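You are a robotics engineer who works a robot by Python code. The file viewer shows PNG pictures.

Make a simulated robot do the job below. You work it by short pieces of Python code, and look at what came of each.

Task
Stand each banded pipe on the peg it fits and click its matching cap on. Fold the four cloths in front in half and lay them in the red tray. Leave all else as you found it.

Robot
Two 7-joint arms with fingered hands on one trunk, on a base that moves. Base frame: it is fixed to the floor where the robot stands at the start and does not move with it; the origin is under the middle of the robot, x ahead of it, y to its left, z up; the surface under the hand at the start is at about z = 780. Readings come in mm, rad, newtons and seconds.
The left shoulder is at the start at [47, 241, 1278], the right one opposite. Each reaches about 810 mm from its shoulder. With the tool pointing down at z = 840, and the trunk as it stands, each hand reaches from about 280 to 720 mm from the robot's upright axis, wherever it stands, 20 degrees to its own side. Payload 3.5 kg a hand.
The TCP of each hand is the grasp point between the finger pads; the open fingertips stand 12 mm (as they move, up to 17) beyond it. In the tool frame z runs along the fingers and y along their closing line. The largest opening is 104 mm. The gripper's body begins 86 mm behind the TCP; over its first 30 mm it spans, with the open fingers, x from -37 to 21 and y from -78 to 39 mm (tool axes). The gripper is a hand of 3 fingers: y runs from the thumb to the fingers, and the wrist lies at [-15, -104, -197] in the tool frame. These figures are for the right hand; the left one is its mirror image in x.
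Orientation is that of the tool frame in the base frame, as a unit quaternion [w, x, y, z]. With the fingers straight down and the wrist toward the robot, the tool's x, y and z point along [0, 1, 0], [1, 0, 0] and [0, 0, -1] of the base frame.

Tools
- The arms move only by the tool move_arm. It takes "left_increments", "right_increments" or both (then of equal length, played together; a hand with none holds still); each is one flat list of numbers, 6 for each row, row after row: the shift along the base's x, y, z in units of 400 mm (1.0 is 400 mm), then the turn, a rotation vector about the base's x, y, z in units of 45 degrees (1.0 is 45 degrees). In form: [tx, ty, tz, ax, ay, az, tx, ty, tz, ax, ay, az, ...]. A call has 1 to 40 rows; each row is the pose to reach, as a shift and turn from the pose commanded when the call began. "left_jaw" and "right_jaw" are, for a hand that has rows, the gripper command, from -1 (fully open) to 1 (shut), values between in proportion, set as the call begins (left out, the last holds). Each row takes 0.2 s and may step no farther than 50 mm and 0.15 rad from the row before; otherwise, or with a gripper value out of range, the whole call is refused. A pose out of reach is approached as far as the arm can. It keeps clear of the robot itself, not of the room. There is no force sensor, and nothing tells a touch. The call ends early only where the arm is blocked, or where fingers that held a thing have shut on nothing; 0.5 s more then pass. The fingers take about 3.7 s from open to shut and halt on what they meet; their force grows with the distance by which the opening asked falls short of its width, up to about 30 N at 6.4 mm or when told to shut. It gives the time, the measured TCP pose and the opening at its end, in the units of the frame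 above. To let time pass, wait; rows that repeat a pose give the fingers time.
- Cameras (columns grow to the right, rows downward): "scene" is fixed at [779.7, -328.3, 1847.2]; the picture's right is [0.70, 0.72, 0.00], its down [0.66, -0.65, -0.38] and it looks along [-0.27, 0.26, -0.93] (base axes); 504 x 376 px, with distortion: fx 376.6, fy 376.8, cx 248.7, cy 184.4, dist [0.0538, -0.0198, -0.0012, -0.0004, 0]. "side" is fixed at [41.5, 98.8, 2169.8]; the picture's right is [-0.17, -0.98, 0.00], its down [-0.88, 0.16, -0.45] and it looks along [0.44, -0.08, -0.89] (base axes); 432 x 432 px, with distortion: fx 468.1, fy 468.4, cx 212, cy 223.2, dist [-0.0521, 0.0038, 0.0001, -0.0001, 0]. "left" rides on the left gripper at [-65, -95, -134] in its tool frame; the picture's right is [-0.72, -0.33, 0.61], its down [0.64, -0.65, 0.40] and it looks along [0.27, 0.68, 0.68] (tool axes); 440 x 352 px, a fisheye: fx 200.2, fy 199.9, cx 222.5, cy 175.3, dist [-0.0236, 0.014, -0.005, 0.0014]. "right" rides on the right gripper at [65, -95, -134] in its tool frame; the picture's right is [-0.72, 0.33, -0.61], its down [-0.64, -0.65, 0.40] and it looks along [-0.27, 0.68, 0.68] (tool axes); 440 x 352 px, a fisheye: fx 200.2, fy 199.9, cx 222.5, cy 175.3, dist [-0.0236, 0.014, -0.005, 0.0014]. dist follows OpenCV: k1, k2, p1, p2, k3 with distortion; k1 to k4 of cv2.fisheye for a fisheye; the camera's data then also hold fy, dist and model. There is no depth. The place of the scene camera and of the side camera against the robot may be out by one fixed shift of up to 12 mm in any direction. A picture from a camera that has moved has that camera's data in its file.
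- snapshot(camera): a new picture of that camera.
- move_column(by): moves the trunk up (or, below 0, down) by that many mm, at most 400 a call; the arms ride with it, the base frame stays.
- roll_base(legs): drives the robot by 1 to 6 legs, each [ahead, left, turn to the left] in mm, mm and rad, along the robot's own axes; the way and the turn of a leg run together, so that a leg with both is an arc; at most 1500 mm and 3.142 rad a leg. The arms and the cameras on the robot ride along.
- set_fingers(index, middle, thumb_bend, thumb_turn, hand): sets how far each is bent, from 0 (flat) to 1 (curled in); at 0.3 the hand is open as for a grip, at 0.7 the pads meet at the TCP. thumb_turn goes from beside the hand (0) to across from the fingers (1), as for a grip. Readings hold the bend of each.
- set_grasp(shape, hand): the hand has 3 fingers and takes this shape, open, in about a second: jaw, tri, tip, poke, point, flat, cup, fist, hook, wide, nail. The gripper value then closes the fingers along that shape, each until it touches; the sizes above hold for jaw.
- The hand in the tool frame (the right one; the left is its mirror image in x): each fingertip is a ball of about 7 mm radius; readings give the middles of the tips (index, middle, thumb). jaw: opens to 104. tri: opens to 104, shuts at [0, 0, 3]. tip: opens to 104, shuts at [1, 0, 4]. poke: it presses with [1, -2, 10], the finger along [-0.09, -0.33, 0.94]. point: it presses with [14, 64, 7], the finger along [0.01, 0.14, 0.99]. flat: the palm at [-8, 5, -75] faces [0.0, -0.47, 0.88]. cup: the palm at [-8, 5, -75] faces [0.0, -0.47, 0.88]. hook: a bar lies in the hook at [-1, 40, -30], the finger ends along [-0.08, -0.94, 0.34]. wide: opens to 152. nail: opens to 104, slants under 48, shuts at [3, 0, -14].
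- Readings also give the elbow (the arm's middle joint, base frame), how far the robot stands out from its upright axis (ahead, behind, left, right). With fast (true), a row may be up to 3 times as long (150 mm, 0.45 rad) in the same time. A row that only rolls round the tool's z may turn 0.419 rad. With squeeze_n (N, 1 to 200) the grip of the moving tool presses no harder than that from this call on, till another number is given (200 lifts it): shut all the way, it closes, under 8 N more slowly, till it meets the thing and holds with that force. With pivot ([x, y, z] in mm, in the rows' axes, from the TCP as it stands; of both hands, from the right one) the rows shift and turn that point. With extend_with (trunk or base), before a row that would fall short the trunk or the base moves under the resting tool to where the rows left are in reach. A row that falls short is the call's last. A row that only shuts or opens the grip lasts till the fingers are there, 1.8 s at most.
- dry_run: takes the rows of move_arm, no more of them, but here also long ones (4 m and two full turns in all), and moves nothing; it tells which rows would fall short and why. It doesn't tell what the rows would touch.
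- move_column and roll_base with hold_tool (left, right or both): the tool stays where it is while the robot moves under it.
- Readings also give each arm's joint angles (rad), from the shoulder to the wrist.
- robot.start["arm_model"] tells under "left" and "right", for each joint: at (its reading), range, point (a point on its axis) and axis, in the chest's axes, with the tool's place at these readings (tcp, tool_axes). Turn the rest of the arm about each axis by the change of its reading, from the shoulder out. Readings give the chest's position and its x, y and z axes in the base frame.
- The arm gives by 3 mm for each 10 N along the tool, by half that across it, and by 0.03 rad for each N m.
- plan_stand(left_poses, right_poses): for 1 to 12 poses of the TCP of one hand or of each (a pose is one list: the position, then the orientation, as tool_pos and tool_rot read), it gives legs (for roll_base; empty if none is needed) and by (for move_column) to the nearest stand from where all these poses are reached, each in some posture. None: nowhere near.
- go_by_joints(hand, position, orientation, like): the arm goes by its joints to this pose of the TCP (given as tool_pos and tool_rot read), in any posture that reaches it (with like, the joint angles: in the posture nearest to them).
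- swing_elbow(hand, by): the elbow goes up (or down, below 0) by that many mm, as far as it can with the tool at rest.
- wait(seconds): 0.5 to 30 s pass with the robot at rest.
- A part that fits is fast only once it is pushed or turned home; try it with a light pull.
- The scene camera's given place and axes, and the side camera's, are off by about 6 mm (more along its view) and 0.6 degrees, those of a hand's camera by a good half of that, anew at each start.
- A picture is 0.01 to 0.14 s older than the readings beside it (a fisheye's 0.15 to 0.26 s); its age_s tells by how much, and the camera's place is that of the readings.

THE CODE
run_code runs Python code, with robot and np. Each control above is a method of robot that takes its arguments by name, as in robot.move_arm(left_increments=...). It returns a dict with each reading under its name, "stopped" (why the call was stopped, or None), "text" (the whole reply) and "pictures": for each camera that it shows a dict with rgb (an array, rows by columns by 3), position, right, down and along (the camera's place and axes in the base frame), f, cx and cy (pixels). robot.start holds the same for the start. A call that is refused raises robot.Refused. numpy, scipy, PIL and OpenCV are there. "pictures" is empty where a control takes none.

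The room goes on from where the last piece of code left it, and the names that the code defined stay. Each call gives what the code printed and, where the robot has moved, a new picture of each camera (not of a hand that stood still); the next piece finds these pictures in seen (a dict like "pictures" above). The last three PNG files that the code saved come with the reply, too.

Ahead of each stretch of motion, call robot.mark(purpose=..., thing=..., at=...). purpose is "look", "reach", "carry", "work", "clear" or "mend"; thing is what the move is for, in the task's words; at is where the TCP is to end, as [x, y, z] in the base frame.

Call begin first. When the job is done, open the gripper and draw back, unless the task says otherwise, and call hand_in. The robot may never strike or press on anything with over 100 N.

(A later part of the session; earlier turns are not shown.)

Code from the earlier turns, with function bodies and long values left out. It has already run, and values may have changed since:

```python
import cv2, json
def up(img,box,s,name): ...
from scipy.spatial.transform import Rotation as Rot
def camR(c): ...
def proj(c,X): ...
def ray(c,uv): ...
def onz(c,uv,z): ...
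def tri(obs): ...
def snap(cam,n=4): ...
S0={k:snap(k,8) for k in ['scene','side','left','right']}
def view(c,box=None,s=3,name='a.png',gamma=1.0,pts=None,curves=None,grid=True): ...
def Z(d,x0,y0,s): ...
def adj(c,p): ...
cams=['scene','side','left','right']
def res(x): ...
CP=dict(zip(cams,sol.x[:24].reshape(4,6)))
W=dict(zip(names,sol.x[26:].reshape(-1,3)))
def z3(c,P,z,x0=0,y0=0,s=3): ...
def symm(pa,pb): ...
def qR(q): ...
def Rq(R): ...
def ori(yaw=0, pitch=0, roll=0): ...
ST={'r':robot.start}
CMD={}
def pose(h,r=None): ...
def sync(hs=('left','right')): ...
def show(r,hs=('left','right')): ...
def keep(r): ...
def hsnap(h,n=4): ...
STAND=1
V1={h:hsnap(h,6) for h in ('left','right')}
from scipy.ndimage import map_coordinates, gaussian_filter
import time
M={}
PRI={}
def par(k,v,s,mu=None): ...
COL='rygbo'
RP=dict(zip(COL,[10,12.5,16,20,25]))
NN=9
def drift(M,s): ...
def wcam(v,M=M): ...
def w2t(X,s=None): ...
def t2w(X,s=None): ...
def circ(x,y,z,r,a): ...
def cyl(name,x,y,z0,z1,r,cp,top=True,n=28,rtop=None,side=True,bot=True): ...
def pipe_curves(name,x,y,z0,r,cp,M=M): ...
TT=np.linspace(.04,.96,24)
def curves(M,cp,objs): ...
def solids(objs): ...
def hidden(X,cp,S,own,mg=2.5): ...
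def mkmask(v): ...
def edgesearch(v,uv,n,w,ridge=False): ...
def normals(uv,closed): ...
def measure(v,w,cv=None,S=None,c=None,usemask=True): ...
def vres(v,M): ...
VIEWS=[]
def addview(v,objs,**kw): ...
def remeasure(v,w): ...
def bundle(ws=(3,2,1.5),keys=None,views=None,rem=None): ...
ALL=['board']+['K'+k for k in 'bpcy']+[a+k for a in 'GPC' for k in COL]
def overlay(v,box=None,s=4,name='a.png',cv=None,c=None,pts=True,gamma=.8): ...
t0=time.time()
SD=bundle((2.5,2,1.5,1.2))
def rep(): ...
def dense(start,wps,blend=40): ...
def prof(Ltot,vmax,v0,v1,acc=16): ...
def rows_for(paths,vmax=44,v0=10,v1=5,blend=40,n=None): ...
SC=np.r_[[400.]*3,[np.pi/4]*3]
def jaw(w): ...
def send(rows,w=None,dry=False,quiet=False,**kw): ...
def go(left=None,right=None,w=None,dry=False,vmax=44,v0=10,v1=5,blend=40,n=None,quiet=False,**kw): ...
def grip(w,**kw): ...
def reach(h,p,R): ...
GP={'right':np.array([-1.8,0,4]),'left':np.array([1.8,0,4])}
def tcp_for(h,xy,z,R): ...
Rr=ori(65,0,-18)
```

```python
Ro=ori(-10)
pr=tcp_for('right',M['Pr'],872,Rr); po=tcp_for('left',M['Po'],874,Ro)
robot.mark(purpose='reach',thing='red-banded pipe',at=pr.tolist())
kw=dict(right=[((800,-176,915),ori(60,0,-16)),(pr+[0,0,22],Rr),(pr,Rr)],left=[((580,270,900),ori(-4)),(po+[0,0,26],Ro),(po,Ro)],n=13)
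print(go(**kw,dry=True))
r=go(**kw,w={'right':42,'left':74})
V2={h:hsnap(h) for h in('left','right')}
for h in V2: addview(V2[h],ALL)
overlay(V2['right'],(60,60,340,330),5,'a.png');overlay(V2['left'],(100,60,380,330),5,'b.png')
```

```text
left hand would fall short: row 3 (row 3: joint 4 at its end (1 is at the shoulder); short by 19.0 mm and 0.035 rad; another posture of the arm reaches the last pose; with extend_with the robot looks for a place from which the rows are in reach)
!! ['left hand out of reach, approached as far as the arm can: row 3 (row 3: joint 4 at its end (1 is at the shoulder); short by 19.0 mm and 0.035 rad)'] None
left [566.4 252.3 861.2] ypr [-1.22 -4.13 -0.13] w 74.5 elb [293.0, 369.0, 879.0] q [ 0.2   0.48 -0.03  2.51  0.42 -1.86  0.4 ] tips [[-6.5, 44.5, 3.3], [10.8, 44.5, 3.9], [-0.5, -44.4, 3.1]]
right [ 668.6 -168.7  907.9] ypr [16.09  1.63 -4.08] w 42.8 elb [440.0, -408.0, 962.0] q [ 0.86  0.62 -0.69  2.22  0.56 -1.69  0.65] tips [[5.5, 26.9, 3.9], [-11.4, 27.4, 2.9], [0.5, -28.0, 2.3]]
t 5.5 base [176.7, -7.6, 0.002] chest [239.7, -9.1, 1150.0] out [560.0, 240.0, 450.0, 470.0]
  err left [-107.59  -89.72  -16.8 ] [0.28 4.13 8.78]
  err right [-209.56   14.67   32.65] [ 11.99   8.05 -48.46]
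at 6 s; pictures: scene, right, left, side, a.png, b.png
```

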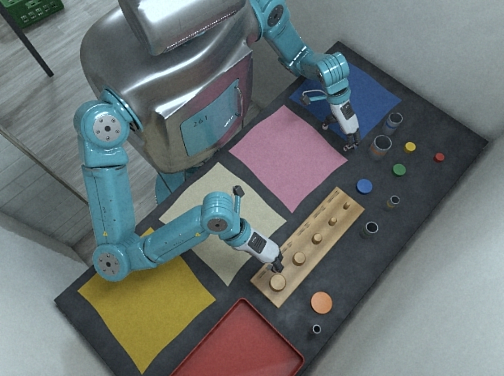

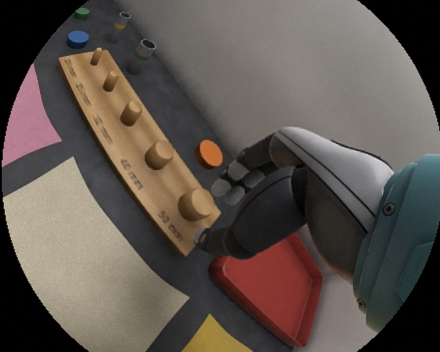

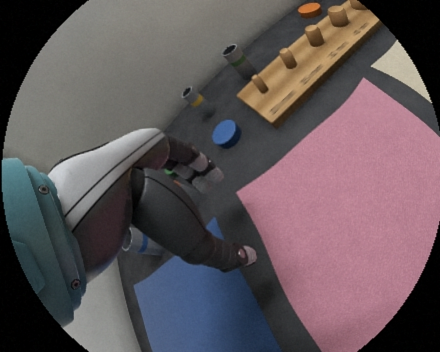

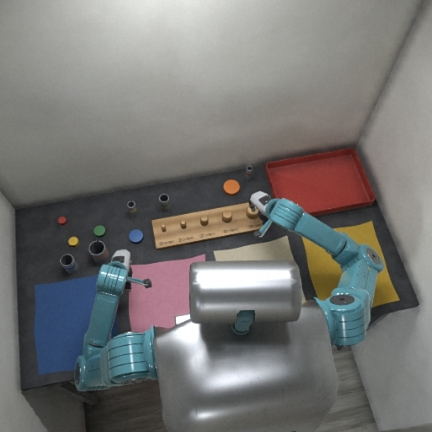

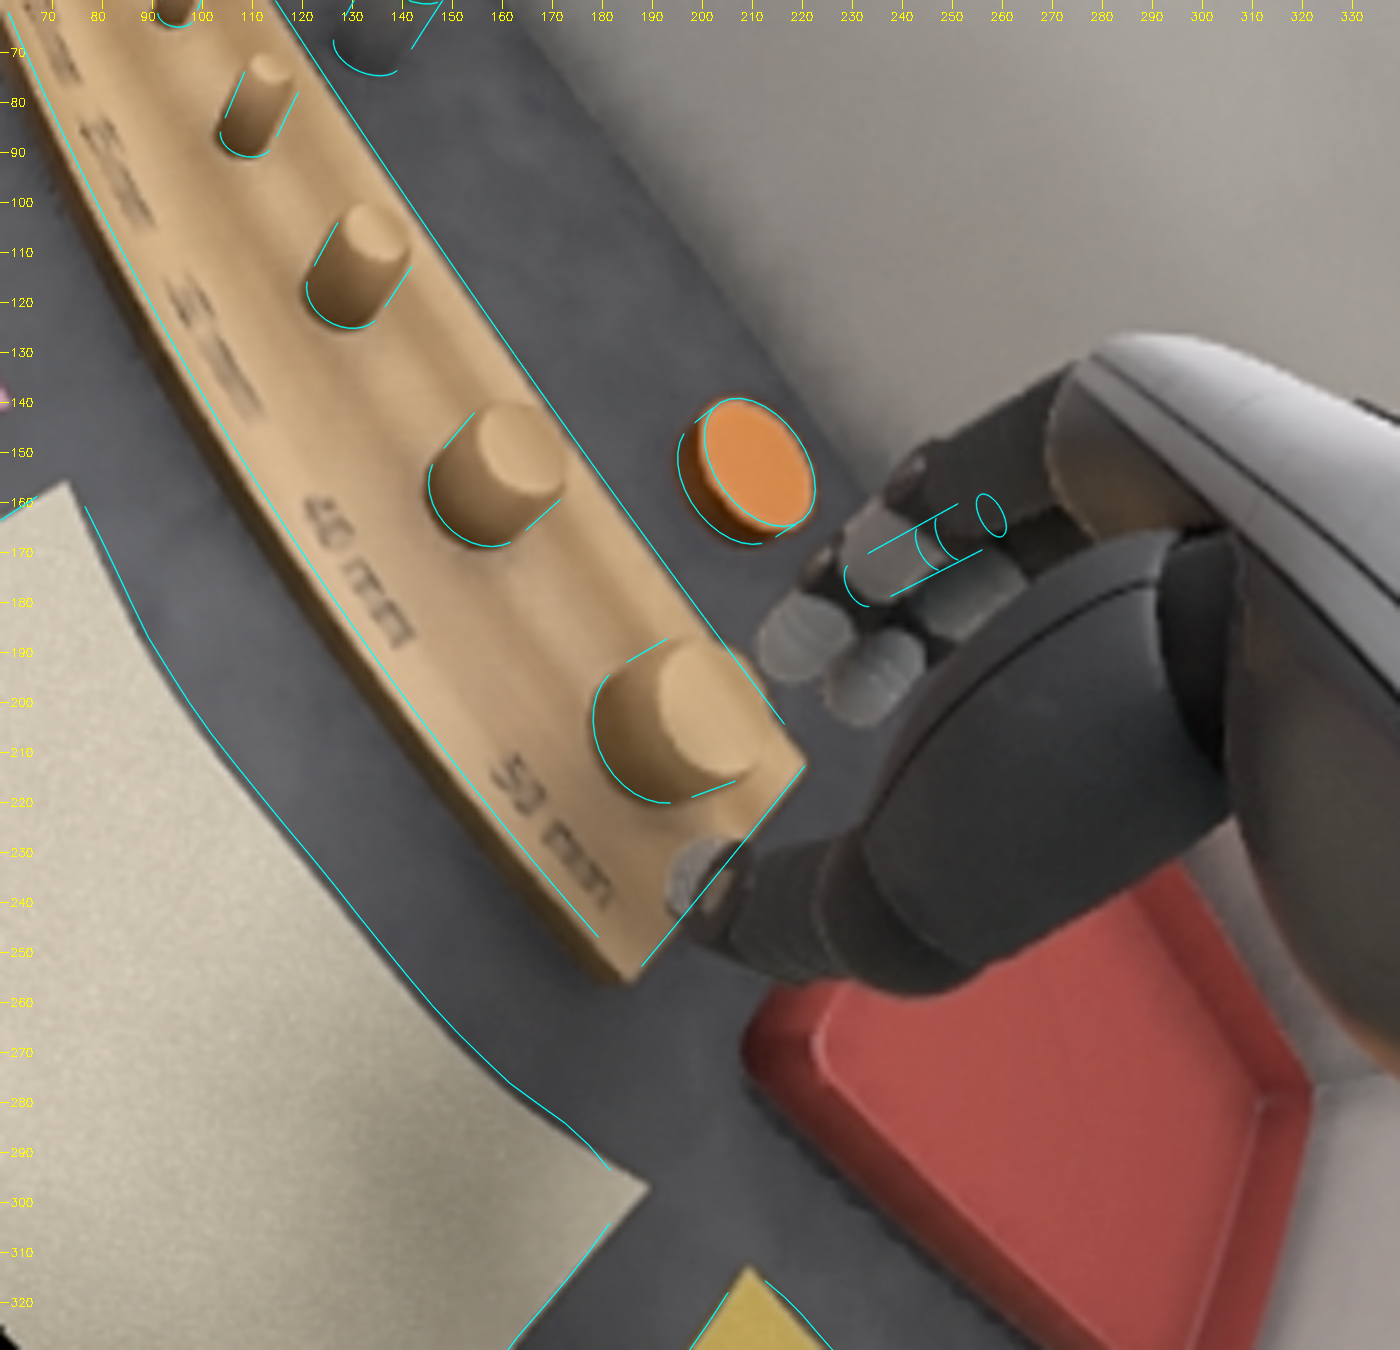

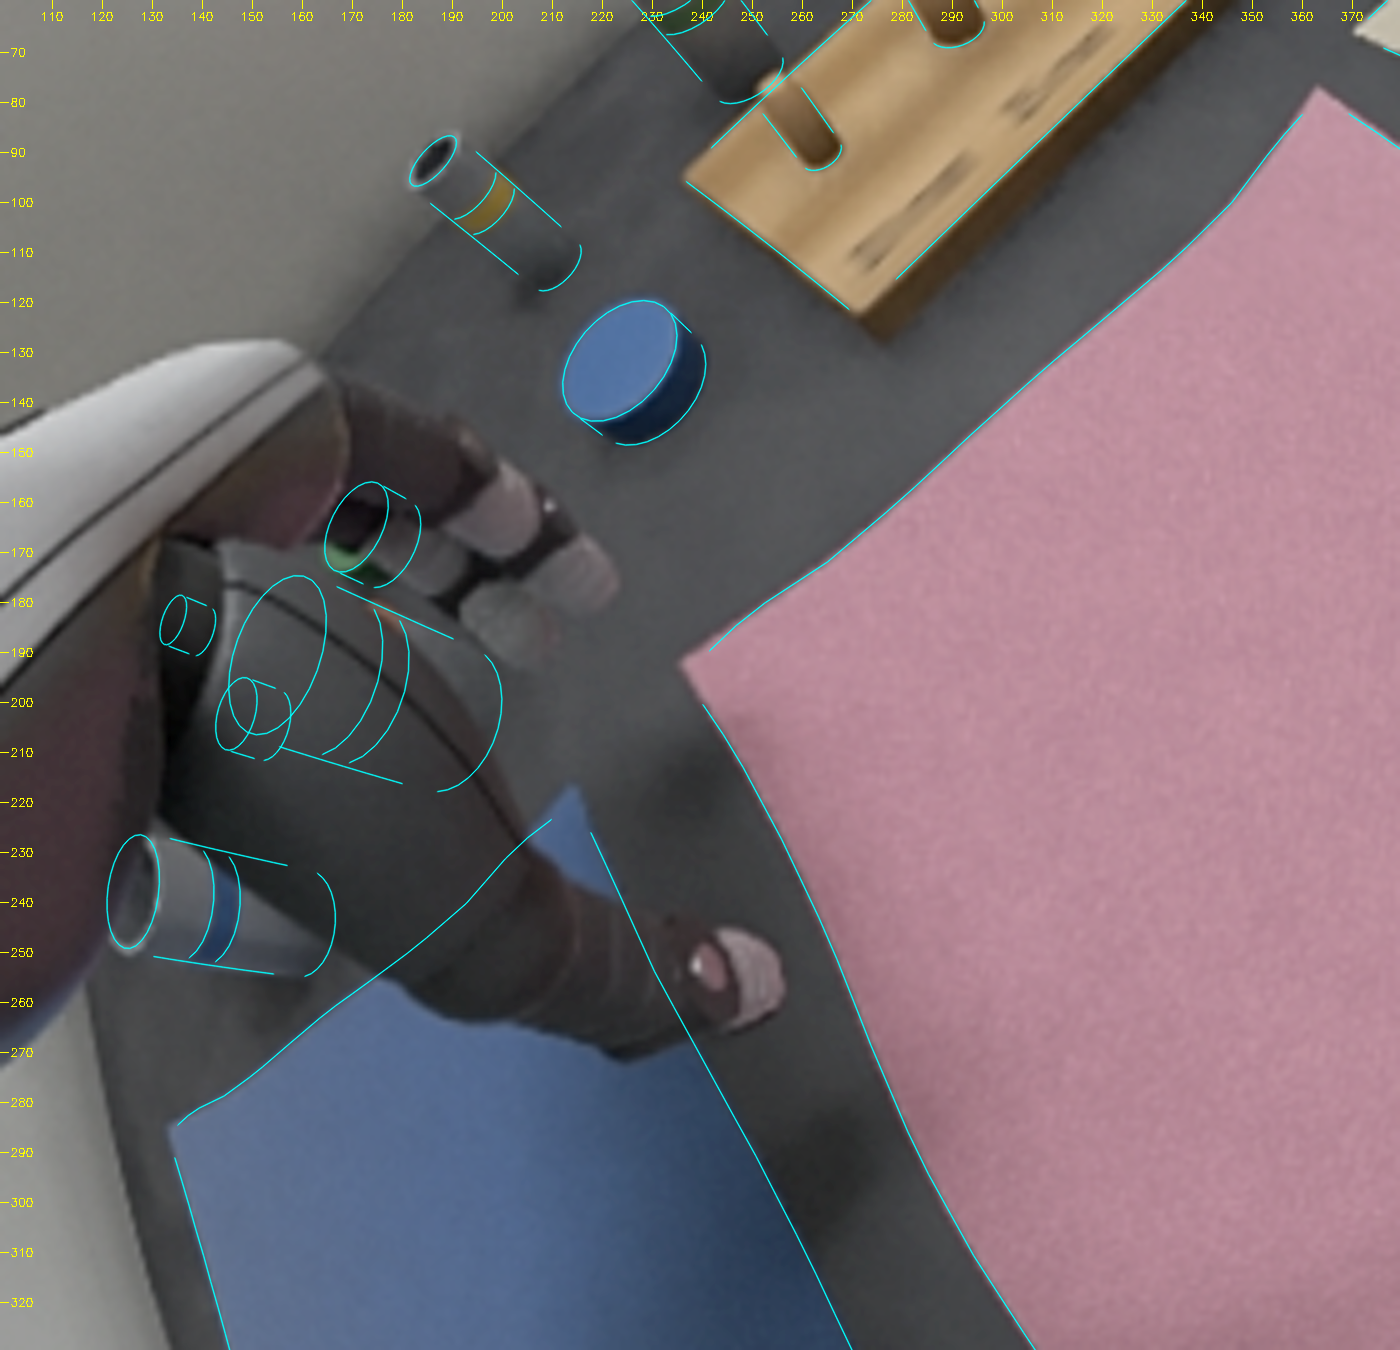

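```python
_send=send
def send(rows,w=None,dry=False,quiet=False,**kw):
    t=_send(rows,dry=True)
    if dry: return t
    if 'every row is in reach' not in t or 'fall short' in t: raise RuntimeError(t)
    r=_send(rows,w,False,quiet,**kw)
    if r['stopped'] or 'short by' in r['text']: sync(tuple(rows)); raise RuntimeError('ended early: '+str(r['stopped']))
    return r
sync()
def mkmask(v):
    h,w=v['rgb'].shape[:2]; m=np.ones((h,w),np.uint8)
    if v['cam'] in('left','right'):
        m[:]=0; cv2.circle(m,(222,175),214,1,-1)
        poly=np.array([(0,150),(60,152),(150,122),(175,130),(228,152),(246,195),(272,255),(268,290),(240,290),(175,268),(130,232),(92,290),(70,352),(0,352)],float)
        if v['cam']=='right': poly[:,0]=445-poly[:,0]
        cv2.fillPoly(m,[poly.astype(np.int32)],0)
    for p in v.get('excl',[]): cv2.fillPoly(m,[np.array(p,np.int32)],0)
    m[:3]=0;m[-3:]=0;m[:,:3]=0;m[:,-3:]=0
    return m
SD=bundle((2,1.2));rep()
pr=tcp_for('right',M['Pr'],872,Rr); po=tcp_for('left',M['Po'],874,Ro)
kw=dict(right=[((800,-176,912),ori(60,0,-16)),(pr+[0,0,22],Rr),(pr,Rr)],left=[((606,280,890),ori(-4)),(po+[0,0,24],Ro),(po,Ro)])
r=go(**kw)
V3={h:hsnap(h) for h in('left','right')}
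for h in V3: addview(V3[h],ALL)
overlay(V3['right'],(60,60,340,330),5,'a.png');overlay(V3['left'],(100,60,380,330),5,'b.png')
```

```text
median res px [0.05, 0.07, 0.08, 0.09, 0.07, 0.07, 0.07, 0.07]
m_scene [ 0.03 -0.08 -0.21  5.28 -4.06  2.52] +- [0.12 0.13 0.14 2.71 2.47 2.72]
e_scene [0.05] +- [0.05]
m_side [ -0.04  -0.26   0.28   2.74  -4.29 -13.73] +- [0.16 0.15 0.13 4.05 4.28 3.26]
e_side [0.07] +- [0.05]
m_left [ 0.68 -0.07 -0.27  2.28 -0.27  1.24] +- [0.11 0.1  0.11 1.33 1.3  1.33]
e_left [0.13] +- [0.03]
m_right [ 0.21  0.16 -0.02  2.89  0.62  1.62] +- [0.12 0.1  0.11 1.31 1.25 1.32]
e_right [0.09] +- [0.03]
d1 [-1.37  0.57  1.66] +- [0.76 0.73 0.  ]
zt [779.42] +- [1.38]
hb [18.17] +- [0.28]
hp [31.99] +- [3.]
hc [16.87] +- [0.26]
hP [70.39] +- [0.32]
cl [1.52] +- [0.44]
board [720.71 -24.79   0.04 104.03 379.22] +- [1.37 1.33 0.   0.35 0.96]
Gr [723.38 130.62   7.13] +- [1.39 1.33 0.14]
Pr [ 879.02 -185.38] +- [1.71 1.62]
Cr [818.17 461.89  12.29] +- [1.88 1.82 0.29]
Gy [725.66  65.52   9.7 ] +- [1.37 1.32 0.14]
Py [807.81 223.13] +- [1.55 1.49]
Cy [734.26 427.82  15.04] +- [1.73 1.68 0.31]
Gg [728.18  -4.51  13.2 ] +- [1.38 1.32 0.14]
Pg [812.97 114.7 ] +- [1.5  1.44]
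Cg [758.22 340.33  18.32] +- [1.63 1.58 0.25]
Gb [731.14 -81.59  17.28] +- [1.42 1.35 0.15]
Pb [646.41 437.03] +- [1.62 1.61]
Cb [719.15 223.53  22.3 ] +- [1.44 1.38 0.14]
Go [ 734.25 -169.78   22.29] +- [1.53 1.44 0.35]
Po [671.8  342.72] +- [1.52 1.48]
Co [ 849.81 -119.98   27.4 ] +- [1.63 1.53 0.17]
wall [2.13] +- [0.17]
band [40.47 50.63] +- [0.36 0.37]
left [674.  340.6 877.9] ypr [-10.23  -0.1    0.23] w 74.5 elb [347.0, 405.0, 915.0] q [ 0.43  0.6   0.11  2.04  0.7  -1.62  0.03] tips [[-6.5, 44.5, 3.3], [10.8, 44.5, 3.9], [-0.5, -44.4, 3.1]]
right [ 878.  -184.8  875.5] ypr [ 65.19  -0.2  -17.83] w 41.8 elb [526.0, -337.0, 1032.0] q [ 1.27  0.36 -0.77  0.98  1.12 -1.12 -0.92] tips [[5.6, 27.9, 4.1], [-11.4, 27.4, 2.9], [-0.5, -28.7, 2.2]]
t 8.1 base [176.7, -7.6, 0.002] chest [239.8, -9.1, 1150.0] out [740.0, 240.0, 480.0, 400.0]
  err left [ 0.58  0.18 -0.1 ] [ 0.25  0.06 -0.23]
  err right [0.59 0.2  0.25] [-0.11  0.24  0.19]
at 8 s; pictures: scene, right, left, side, a.png, b.png
```

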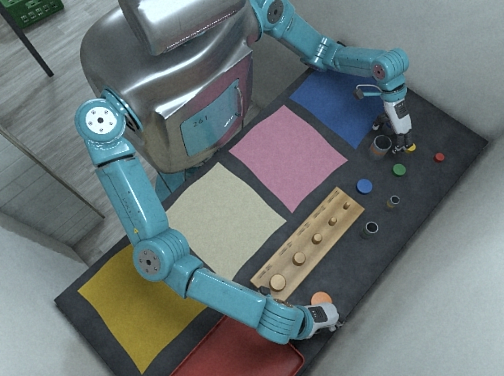

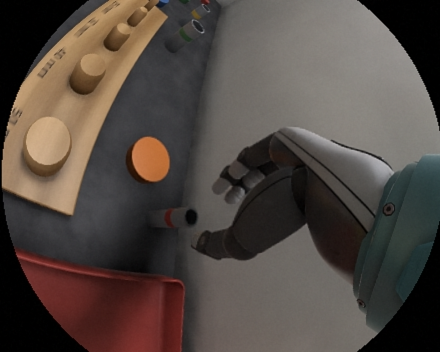

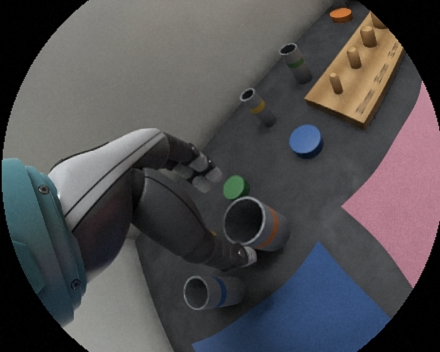

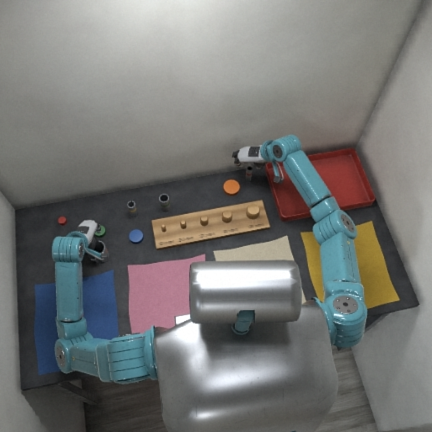

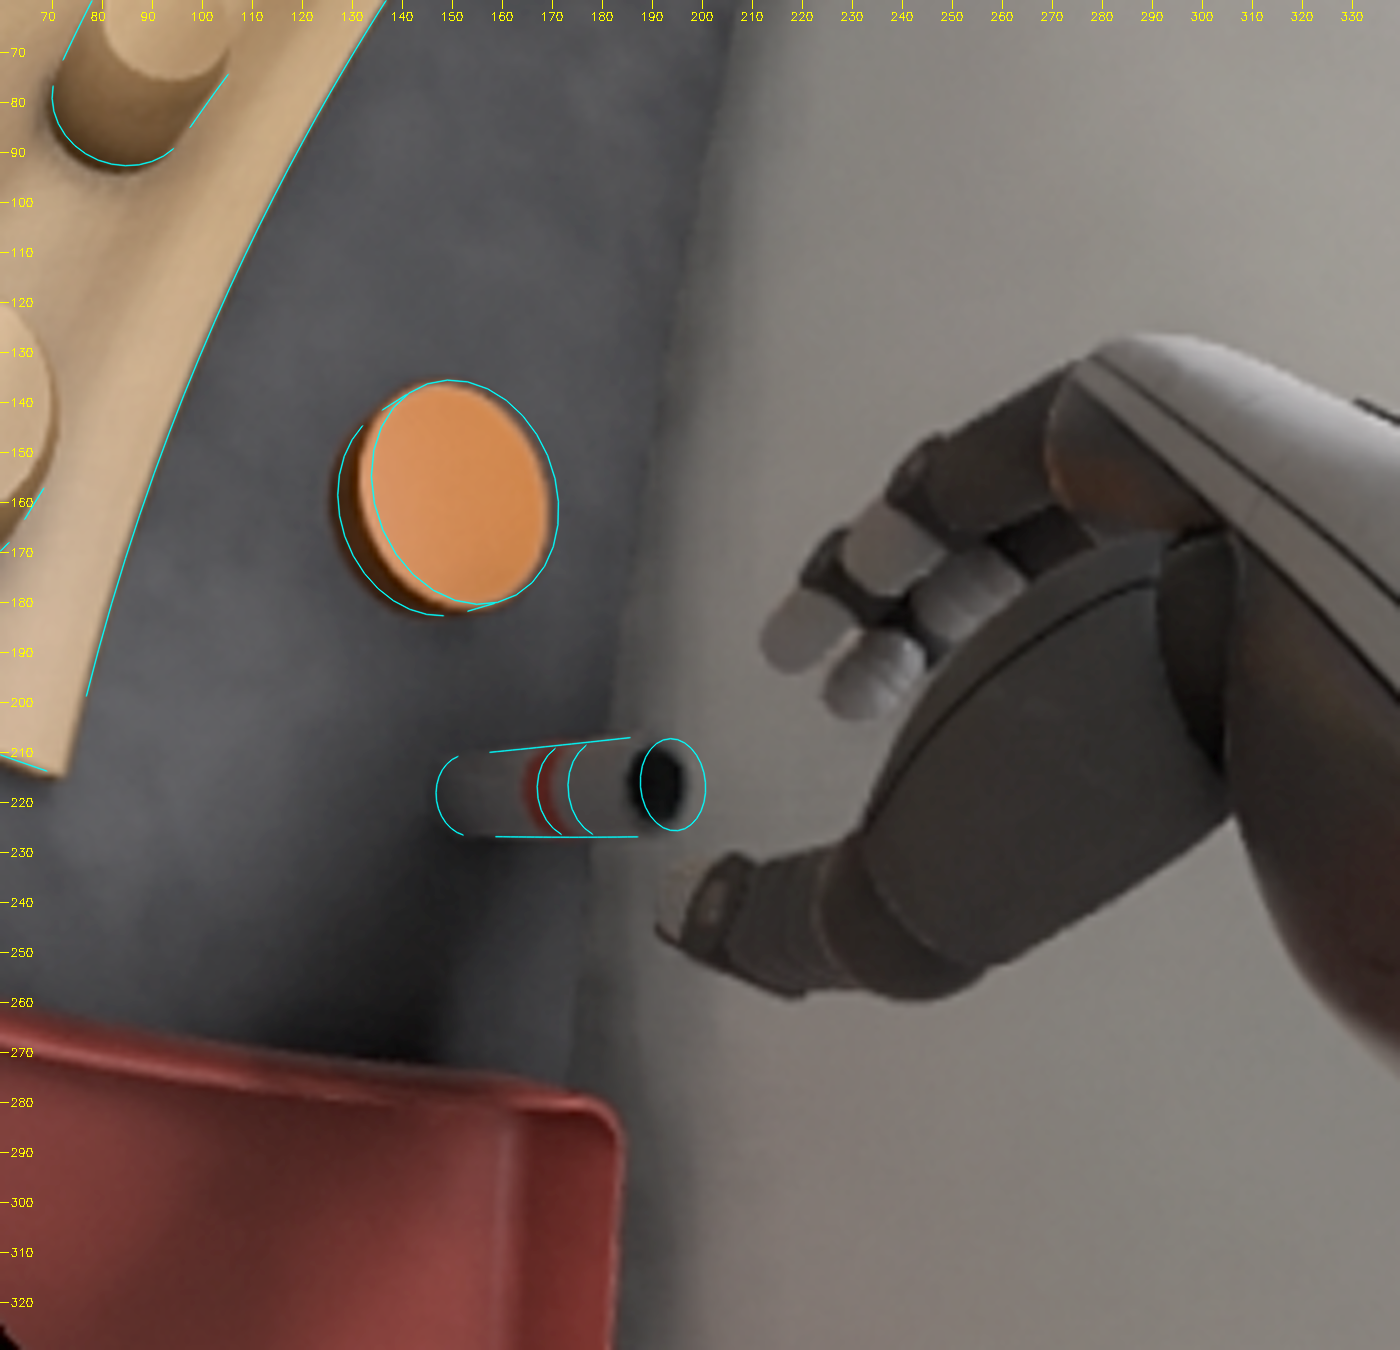

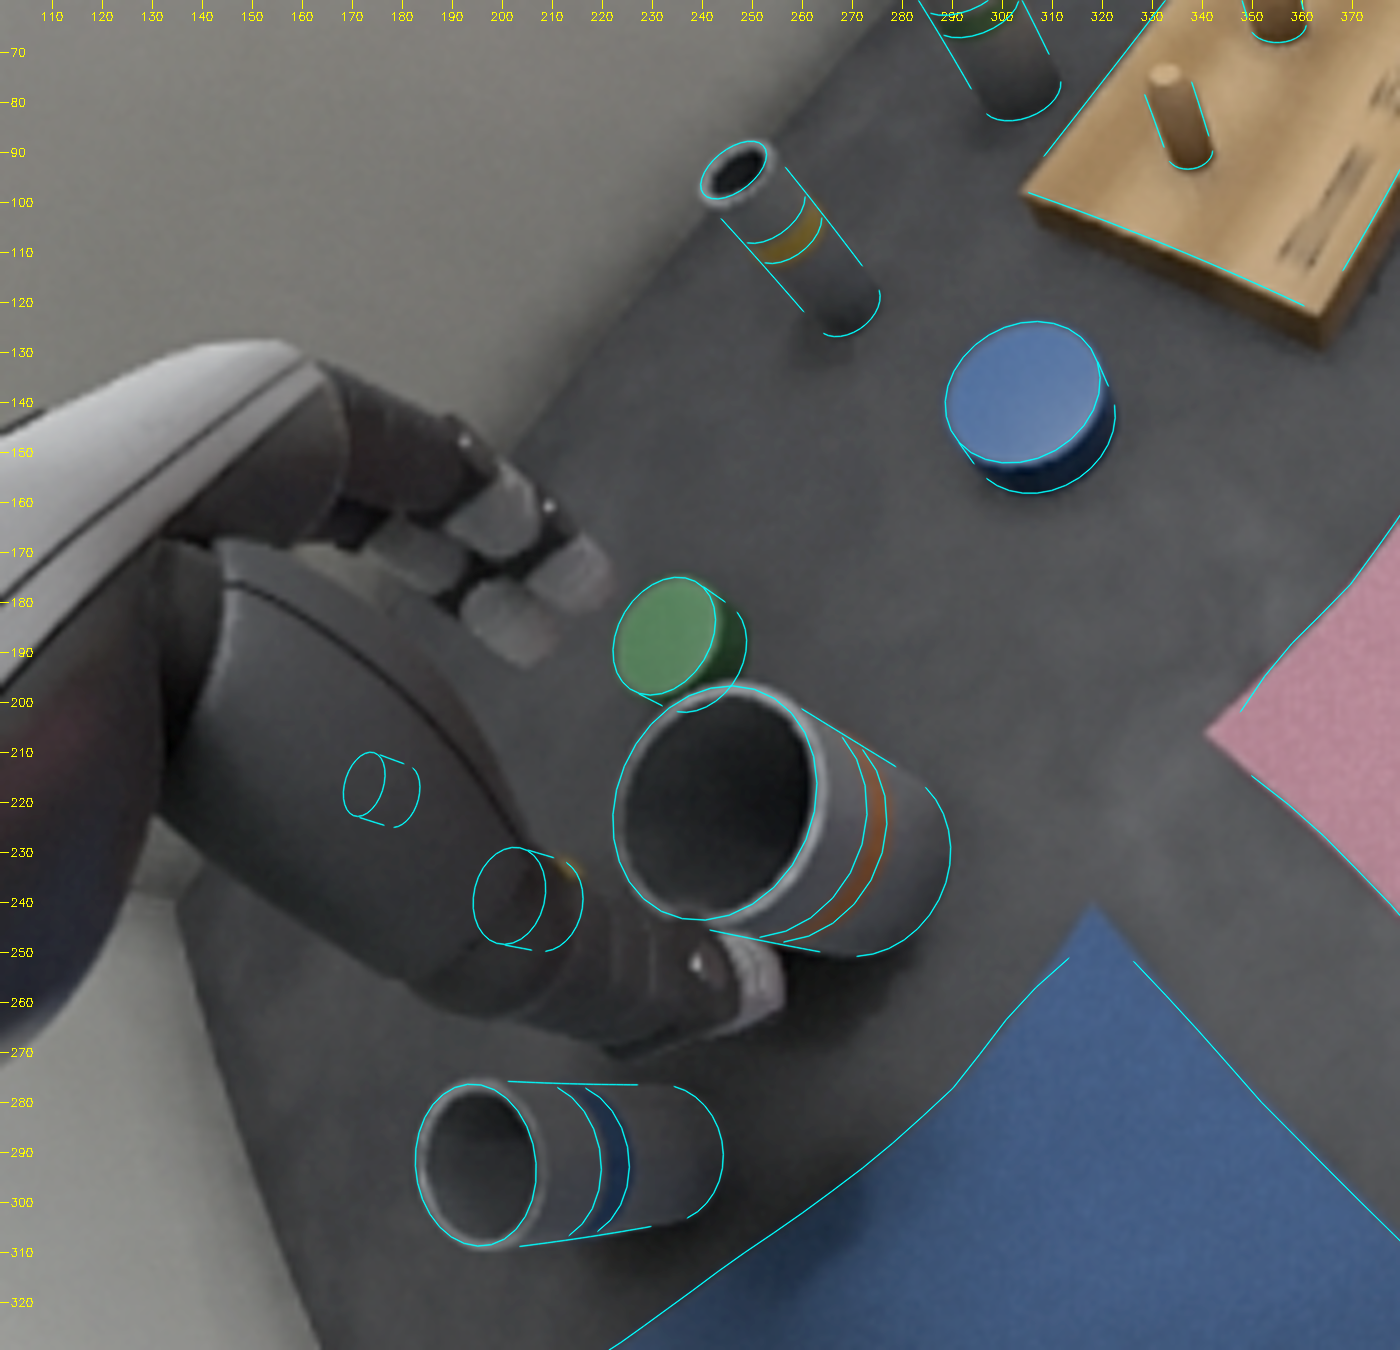

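```python
SD=bundle((4,3,2,1.3),rem=VIEWS[-2:]); SD=bundle((1.5,));rep()
for v in VIEWS[2:]: print(v['cam'],M['v%d'%v['id']]*[57.3,57.3,57.3,1,1,1])
def tipcurves(v,r=None):
    h=v['cam'];p,R=v['tool'];c=wcam(v);o={}
    for i,t in enumerate((r or ST['r'])[h+'_fingertips']):
        X=t2w(p+R.apply(t),v['stand']);d=X-c['position'];d/=np.linalg.norm(d);a=np.cross(d,[0,0,1]);a/=np.linalg.norm(a);b=np.cross(d,a)
        an=np.linspace(0,2*np.pi,25)[:,None];o['tip%d'%i]=X+7*(np.cos(an)*a+np.sin(an)*b)
    return o
for h,nm,bx in(('right','a.png',(110,130,270,270)),('left','b.png',(170,140,330,320))):
    v=V3[h];overlay(v,bx,7,nm,cv={**curves(M,wcam(v)['position'],v['objs']),**tipcurves(v)})
```

```text
median res px [0.05, 0.07, 0.08, 0.09, 0.08, 0.06, 0.07, 0.08, 0.09, 0.11]
median res px [0.05, 0.06, 0.09, 0.08, 0.08, 0.08, 0.09, 0.08, 0.09, 0.11]
m_scene [ 0.   -0.07 -0.24  4.39 -3.25  0.11] +- [0.11 0.12 0.13 2.38 2.28 2.33]
e_scene [0.04] +- [0.04]
m_side [ -0.01  -0.26   0.26   3.23  -4.61 -17.5 ] +- [0.15 0.15 0.12 3.9  4.15 2.95]
e_side [0.06] +- [0.04]
m_left [ 0.68 -0.14 -0.29  2.27  0.79  0.8 ] +- [0.1  0.09 0.1  1.03 0.97 1.26]
e_left [0.11] +- [0.03]
m_right [ 0.2   0.18 -0.05  3.5   1.98  0.74] +- [0.1  0.08 0.09 1.01 0.81 1.15]
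e_right [0.08] +- [0.03]
d1 [-0.87  0.45  1.61] +- [0.73 0.72 0.  ]
zt [777.84] +- [1.31]
hb [18.13] +- [0.23]
hp [31.99] +- [3.]
hc [16.94] +- [0.23]
hP [70.53] +- [0.27]
cl [1.68] +- [0.37]
board [720.8  -25.37   0.04 104.48 380.6 ] +- [0.89 0.87 0.   0.29 0.83]
Gr [723.34 130.45   7.13] +- [0.95 0.9  0.12]
Pr [ 879.25 -186.65] +- [1.2  1.16]
Cr [818.65 462.84  12.34] +- [1.5  1.44 0.28]
Gy [725.68  65.13   9.7 ] +- [0.91 0.88 0.11]
Py [808.13 223.27] +- [1.11 1.06]
Cy [734.44 428.7   15.12] +- [1.38 1.31 0.3 ]
Gg [728.22  -5.21  13.23] +- [0.9  0.87 0.11]
Pg [813.26 114.46] +- [1.02 1.  ]
Cg [758.45 340.86  18.43] +- [1.23 1.17 0.23]
Gb [731.08 -82.61  17.28] +- [0.92 0.9  0.11]
Pb [646.31 437.93] +- [1.29 1.22]
Cb [719.18 223.76  22.39] +- [1.01 0.97 0.11]
Go [ 734.3  -171.01   22.22] +- [0.99 0.97 0.15]
Po [671.88 343.4 ] +- [1.14 1.06]
Co [ 850.02 -121.09   27.51] +- [1.1  1.07 0.13]
wall [2.12] +- [0.14]
band [40.5  50.61] +- [0.29 0.31]
left [ 0.07 -0.02 -0.01 -0.05  0.08  0.18]
right [ 0.07  0.05  0.05 -0.26  0.22  0.35]
left [-0.02 -0.02 -0.02  0.46  0.14 -0.4 ]
right [ 0.06  0.06  0.03 -0.48  0.44 -0.11]
left [ 0.05 -0.02 -0.02  0.3   0.09  0.6 ]
right [ 0.05 -0.01  0.04 -0.4  -0.49  1.14]
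left [-0.04  0.04  0.02 -0.62 -0.27 -0.35]
right [-0.16 -0.08 -0.12  1.28 -0.09 -1.36]
at 8 s; pictures: a.png, b.png
```

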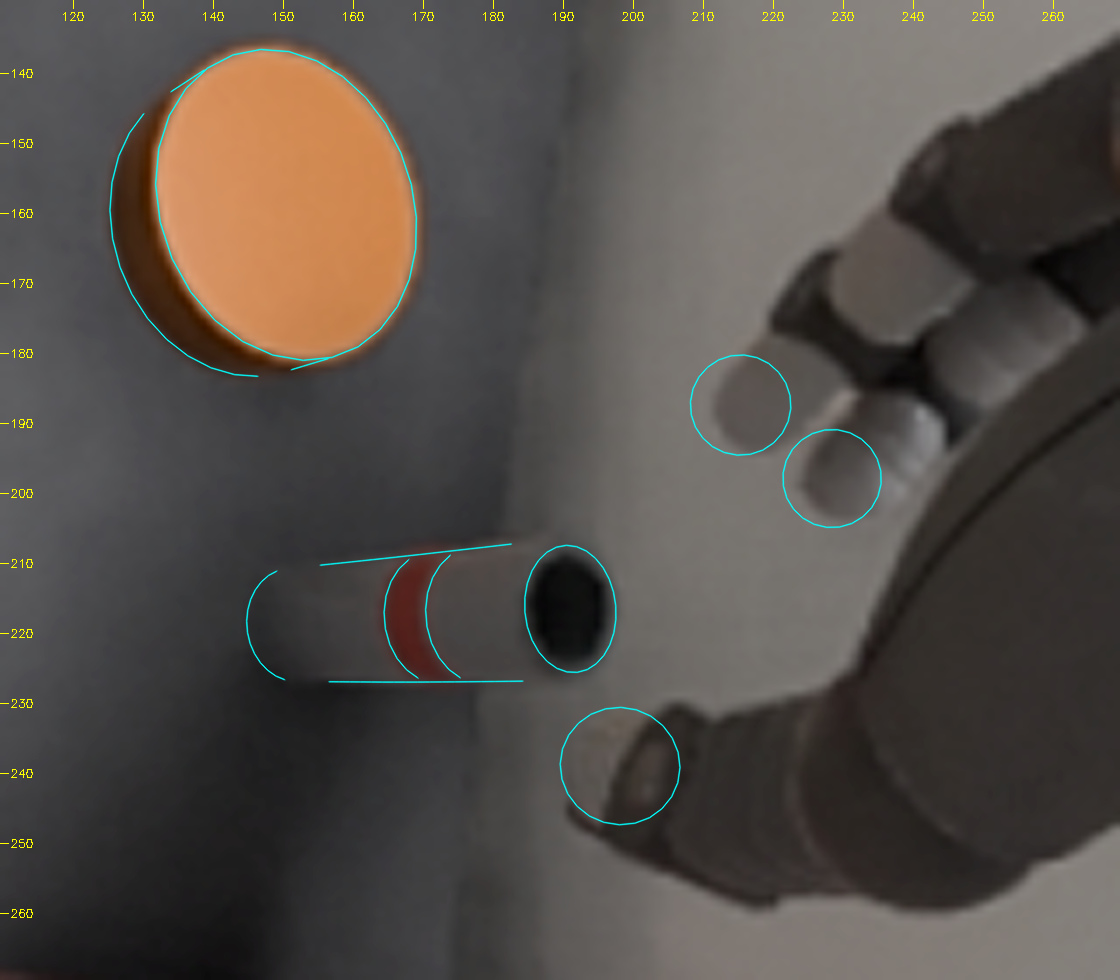

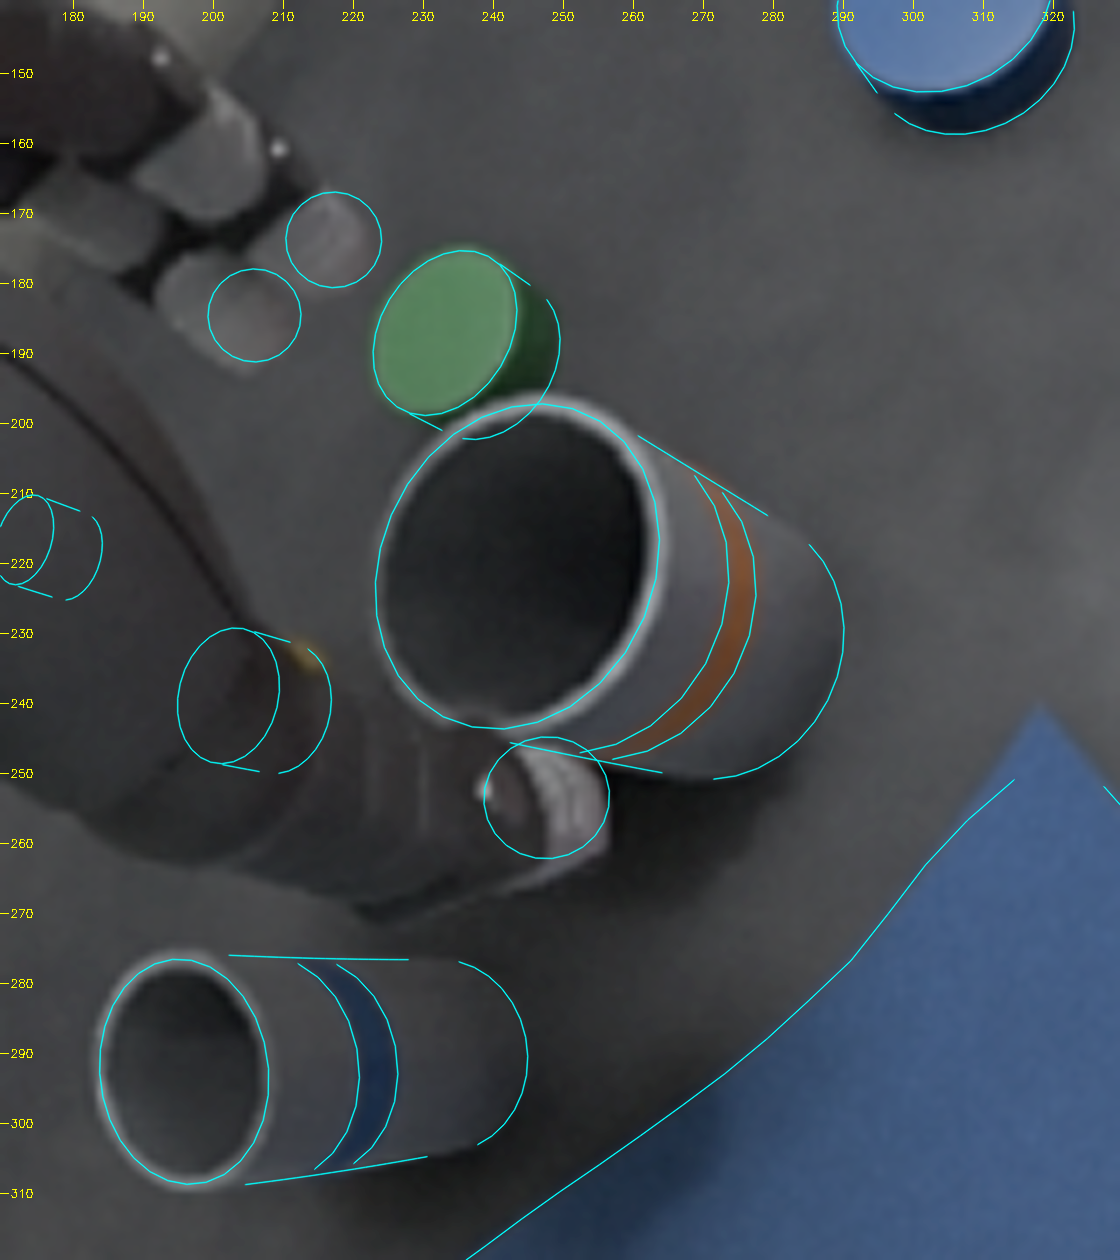

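```python
PRI['hP']=(np.array([70.]),np.array([.15])); PRI['zt']=(np.array([780.]),np.array([1.5]))
for v in VIEWS[2:]: PRI['v%d'%v['id']][1][3:]=.7
SD=bundle((1.5,)); print(M['zt'],M['hb'],M['hc'],M['m_left'],M['m_right'])
def local(v,X):
    c=wcam(v); q=(np.asarray(X,float)-c['position'])@camR(c).T
    c2=adj(v,M['m_'+v['cam']]); return q@camR(c2)+c2['position']
zt=M['zt'][0]
a=local(V3['right'],[*M['Pr'],zt+54]); b=local(V3['left'],[*M['Po'],zt+54]); print(a,b,w2t([*M['Pr'],zt+54]),w2t([*M['Po'],zt+54]))
def err(h): return pose(h)[0]-CMD[h][0]
pr=a-Rr.apply(GP['right'])-err('right'); po=b-Ro.apply(GP['left'])-err('left')
robot.mark(purpose='reach',thing='red-banded pipe',at=pr.tolist())
r=go(right=[(pr+[0,0,24],Rr),(pr,Rr)],left=[(po+[0,0,24],Ro),(po,Ro)],vmax=16,v0=6,v1=4)
r=grip({'right':0,'left':0},squeeze_n=14)
V4={h:hsnap(h) for h in('left','right')}
for h,nm,bx in(('right','a.png',(130,140,290,280)),('left','b.png',(160,140,320,300))):
    v=V4[h];v['objs']=ALL;overlay(v,bx,7,nm,cv={**curves(M,wcam(v)['position'],v['objs']),**tipcurves(v)})
```

```text
median res px [0.05, 0.06, 0.09, 0.08, 0.09, 0.07, 0.08, 0.09, 0.09, 0.11]
[779.03] [17.9] [16.71] [ 0.01 -0.   -0.01  2.13 -0.13  1.  ] [ 0.    0.   -0.    3.56  1.24  0.91]
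[ 879.76 -187.03  830.38] [673.41 342.2  832.13] [ 879.52 -186.87  833.03] [673.66 342.2  833.03]
left [672.7 340.3 835.6] ypr [-10.23  -0.1    0.23] w 74.5 elb [327.0, 398.0, 902.0] q [ 0.34  0.57  0.1   2.    0.66 -1.5  -0.01] tips [[-6.5, 44.5, 3.3], [10.8, 44.5, 3.9], [-0.5, -44.4, 3.1]]
right [ 877.1 -186.   833.3] ypr [ 65.06  -0.3  -17.85] w 41.8 elb [521.0, -331.0, 1016.0] q [ 1.21  0.34 -0.76  0.92  1.12 -1.04 -0.98] tips [[5.6, 27.9, 4.1], [-11.4, 27.4, 2.9], [-0.5, -28.7, 2.2]]
t 9.4 base [176.7, -7.6, 0.002] chest [239.8, -9.1, 1150.0] out [740.0, 240.0, 470.0, 400.0]
  err left [ 0.17  0.05 -0.63] [ 0.25  0.06 -0.23]
  err right [ 0.6  -0.01 -0.08] [-0.21  0.26  0.06]
right [ 877.  -186.1  833.3] ypr [ 65.06  -0.3  -17.85] w 9.9 elb [521.0, -331.0, 1016.0] q [ 1.21  0.34 -0.76  0.92  1.12 -1.04 -0.98] tips [[5.5, 12.4, 5.0], [-11.4, 11.3, 3.5], [-1.1, -14.5, 3.1]]
left [672.6 340.2 835.8] ypr [-10.23  -0.1    0.23] w 41.9 elb [327.0, 398.0, 902.0] q [ 0.34  0.57  0.1   2.    0.66 -1.5  -0.01] tips [[-6.3, 26.5, 4.1], [10.6, 26.9, 3.6], [-1.1, -30.0, 3.2]]
t 11.5 base [176.7, -7.6, 0.002] chest [239.8, -9.1, 1150.0] out [730.0, 240.0, 470.0, 400.0]
  err right [ 0.5  -0.11 -0.08] [-0.21  0.26  0.06]
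  err left [ 0.07 -0.05 -0.43] [ 0.25  0.06 -0.23]
at 12 s; pictures: scene, right, left, side, a.png, b.png
```

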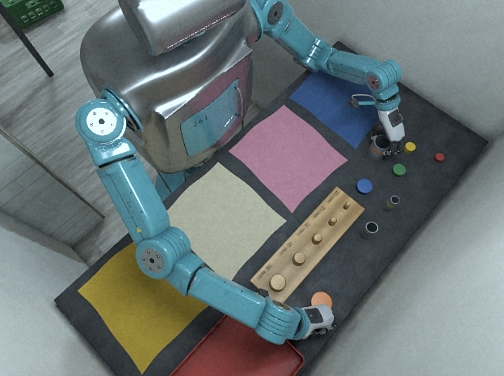

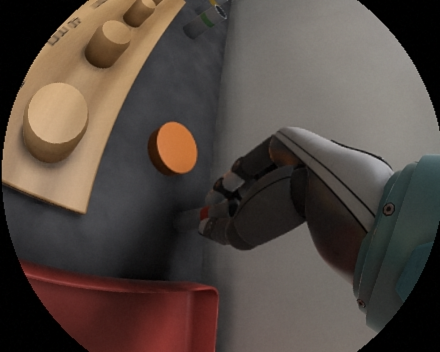

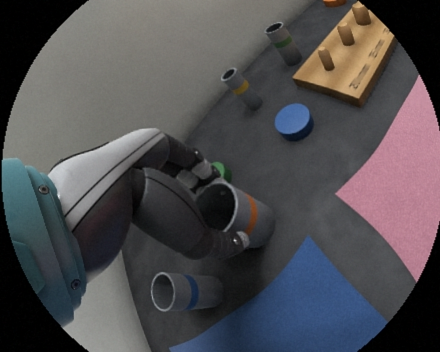

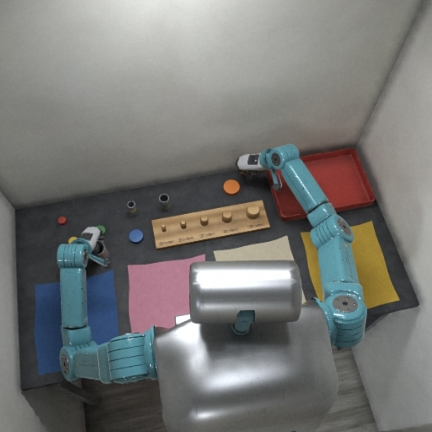

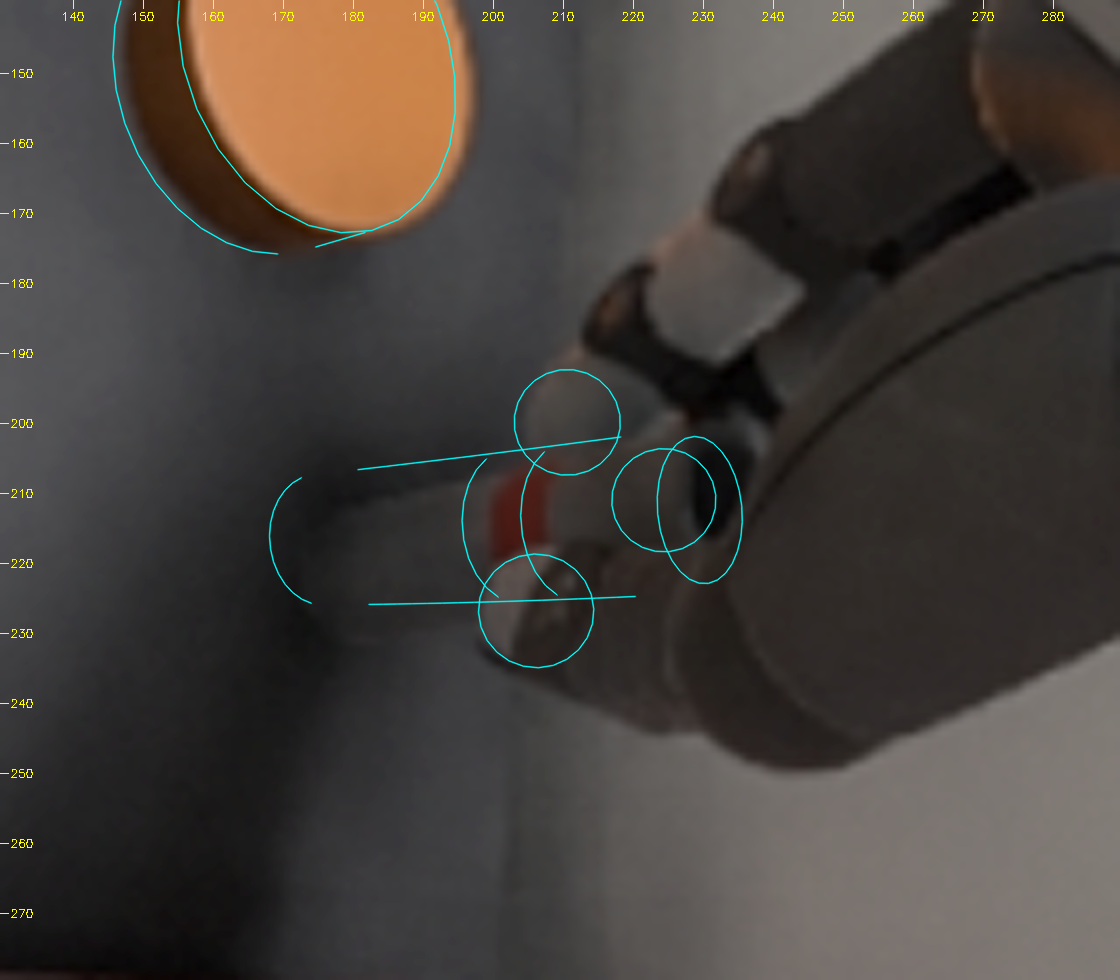

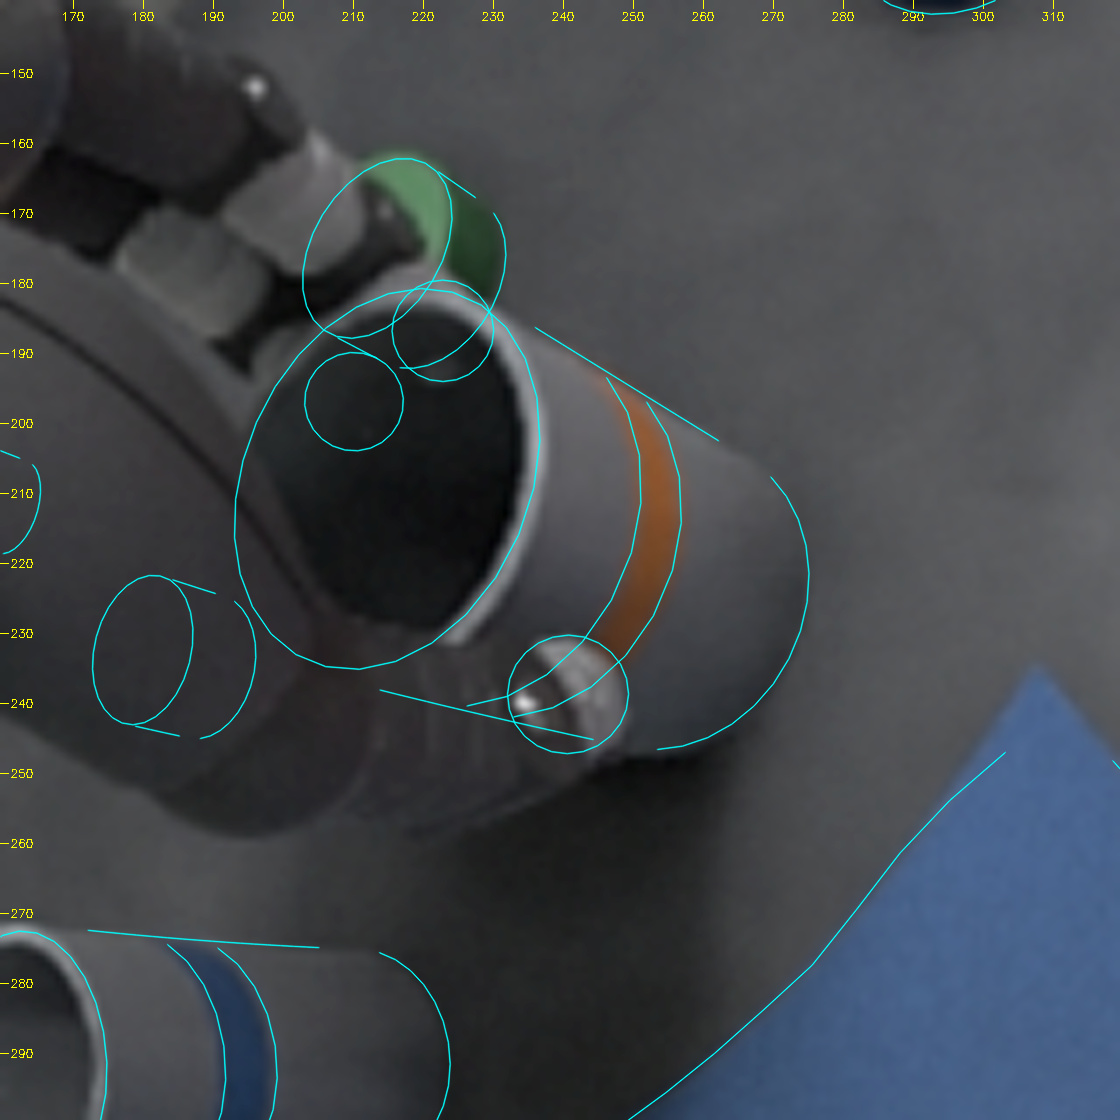

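```python
HELD={}
def hold(h,k,kind,xy,z0):
    # remember the held thing's bottom centre and axis in the tool frame (told frame input)
    p,R=pose(h); HELD[h]=dict(k=k,kind=kind,b=R.inv().apply(np.r_[xy,z0]-p),a=R.inv().apply([0,0,1.]),tips=np.array(ST['r'][h+'_fingertips']))
hold('right','r','P',a[:2],a[2]-54); hold('left','o','P',b[:2],b[2]-54)
print(HELD)
zb=zt+M['hb'][0]; zpeg=zb+32
def tcp_held(h,X,R): return np.asarray(X)-R.apply(HELD[h]['b'])
tg=tcp_held('right',w2t([*M['Gr'][:2],zpeg+9]),Rr); p0=CMD['right'][0]
robot.mark(purpose='carry',thing='red-banded pipe',at=(tg-[0,0,41]).tolist())
r=go(right=[(p0+[-6,0,85],Rr),(tg+[0,0,22],Rr),(tg,Rr)],v0=6,v1=4)
V5={h:hsnap(h,6) for h in('right',)}
for k in('scene','side'): V5[k]=snap(k,6);V5[k].update(cam=k,stand=0)
v=V5['right'];v['objs']=[o for o in ALL if o not in('Pr','Po')]
view(v,(110,130,270,290),7,'a.png',.7);view(V5['scene'],(290,150,400,260),9,'b.png',.7);view(V5['side'],(120,170,230,280),9,'c.png',.7)
```

```text
{'right': {'k': 'r', 'kind': 'P', 'b': array([14.69,  0.61, 55.06]), 'a': array([-0.31, -0.01, -0.95]), 'tips': array([[  5.5,  12.4,   5. ],
       [-11.4,  11.3,   3.5],
       [ -1.1, -14.5,   3.1]])}, 'left': {'k': 'o', 'kind': 'P', 'b': array([ 1.88,  0.55, 57.68]), 'a': array([ 0., -0., -1.]), 'tips': array([[ -6.3,  26.5,   4.1],
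       [ 10.6,  26.9,   3.6],
       [ -1.1, -30. ,   3.2]])}}
right [722.3 130.4 895.3] ypr [ 65.45   0.06 -18.12] w 8.8 elb [540.0, -204.0, 1039.0] q [ 1.35 -0.06 -1.26  1.36  0.72 -1.19  0.09] tips [[6.8, 11.4, 5.4], [-11.4, 11.3, 3.5], [1.2, -15.5, 3.7]]
t 14.8 base [176.7, -7.6, 0.002] chest [239.9, -9.1, 1150.0] out [580.0, 240.0, 470.0, 300.0]
  err right [ 0.77 -0.02  0.46] [ 0.   -0.13  0.45]
at 15 s; pictures: scene, right, side, a.png, b.png, c.png
```

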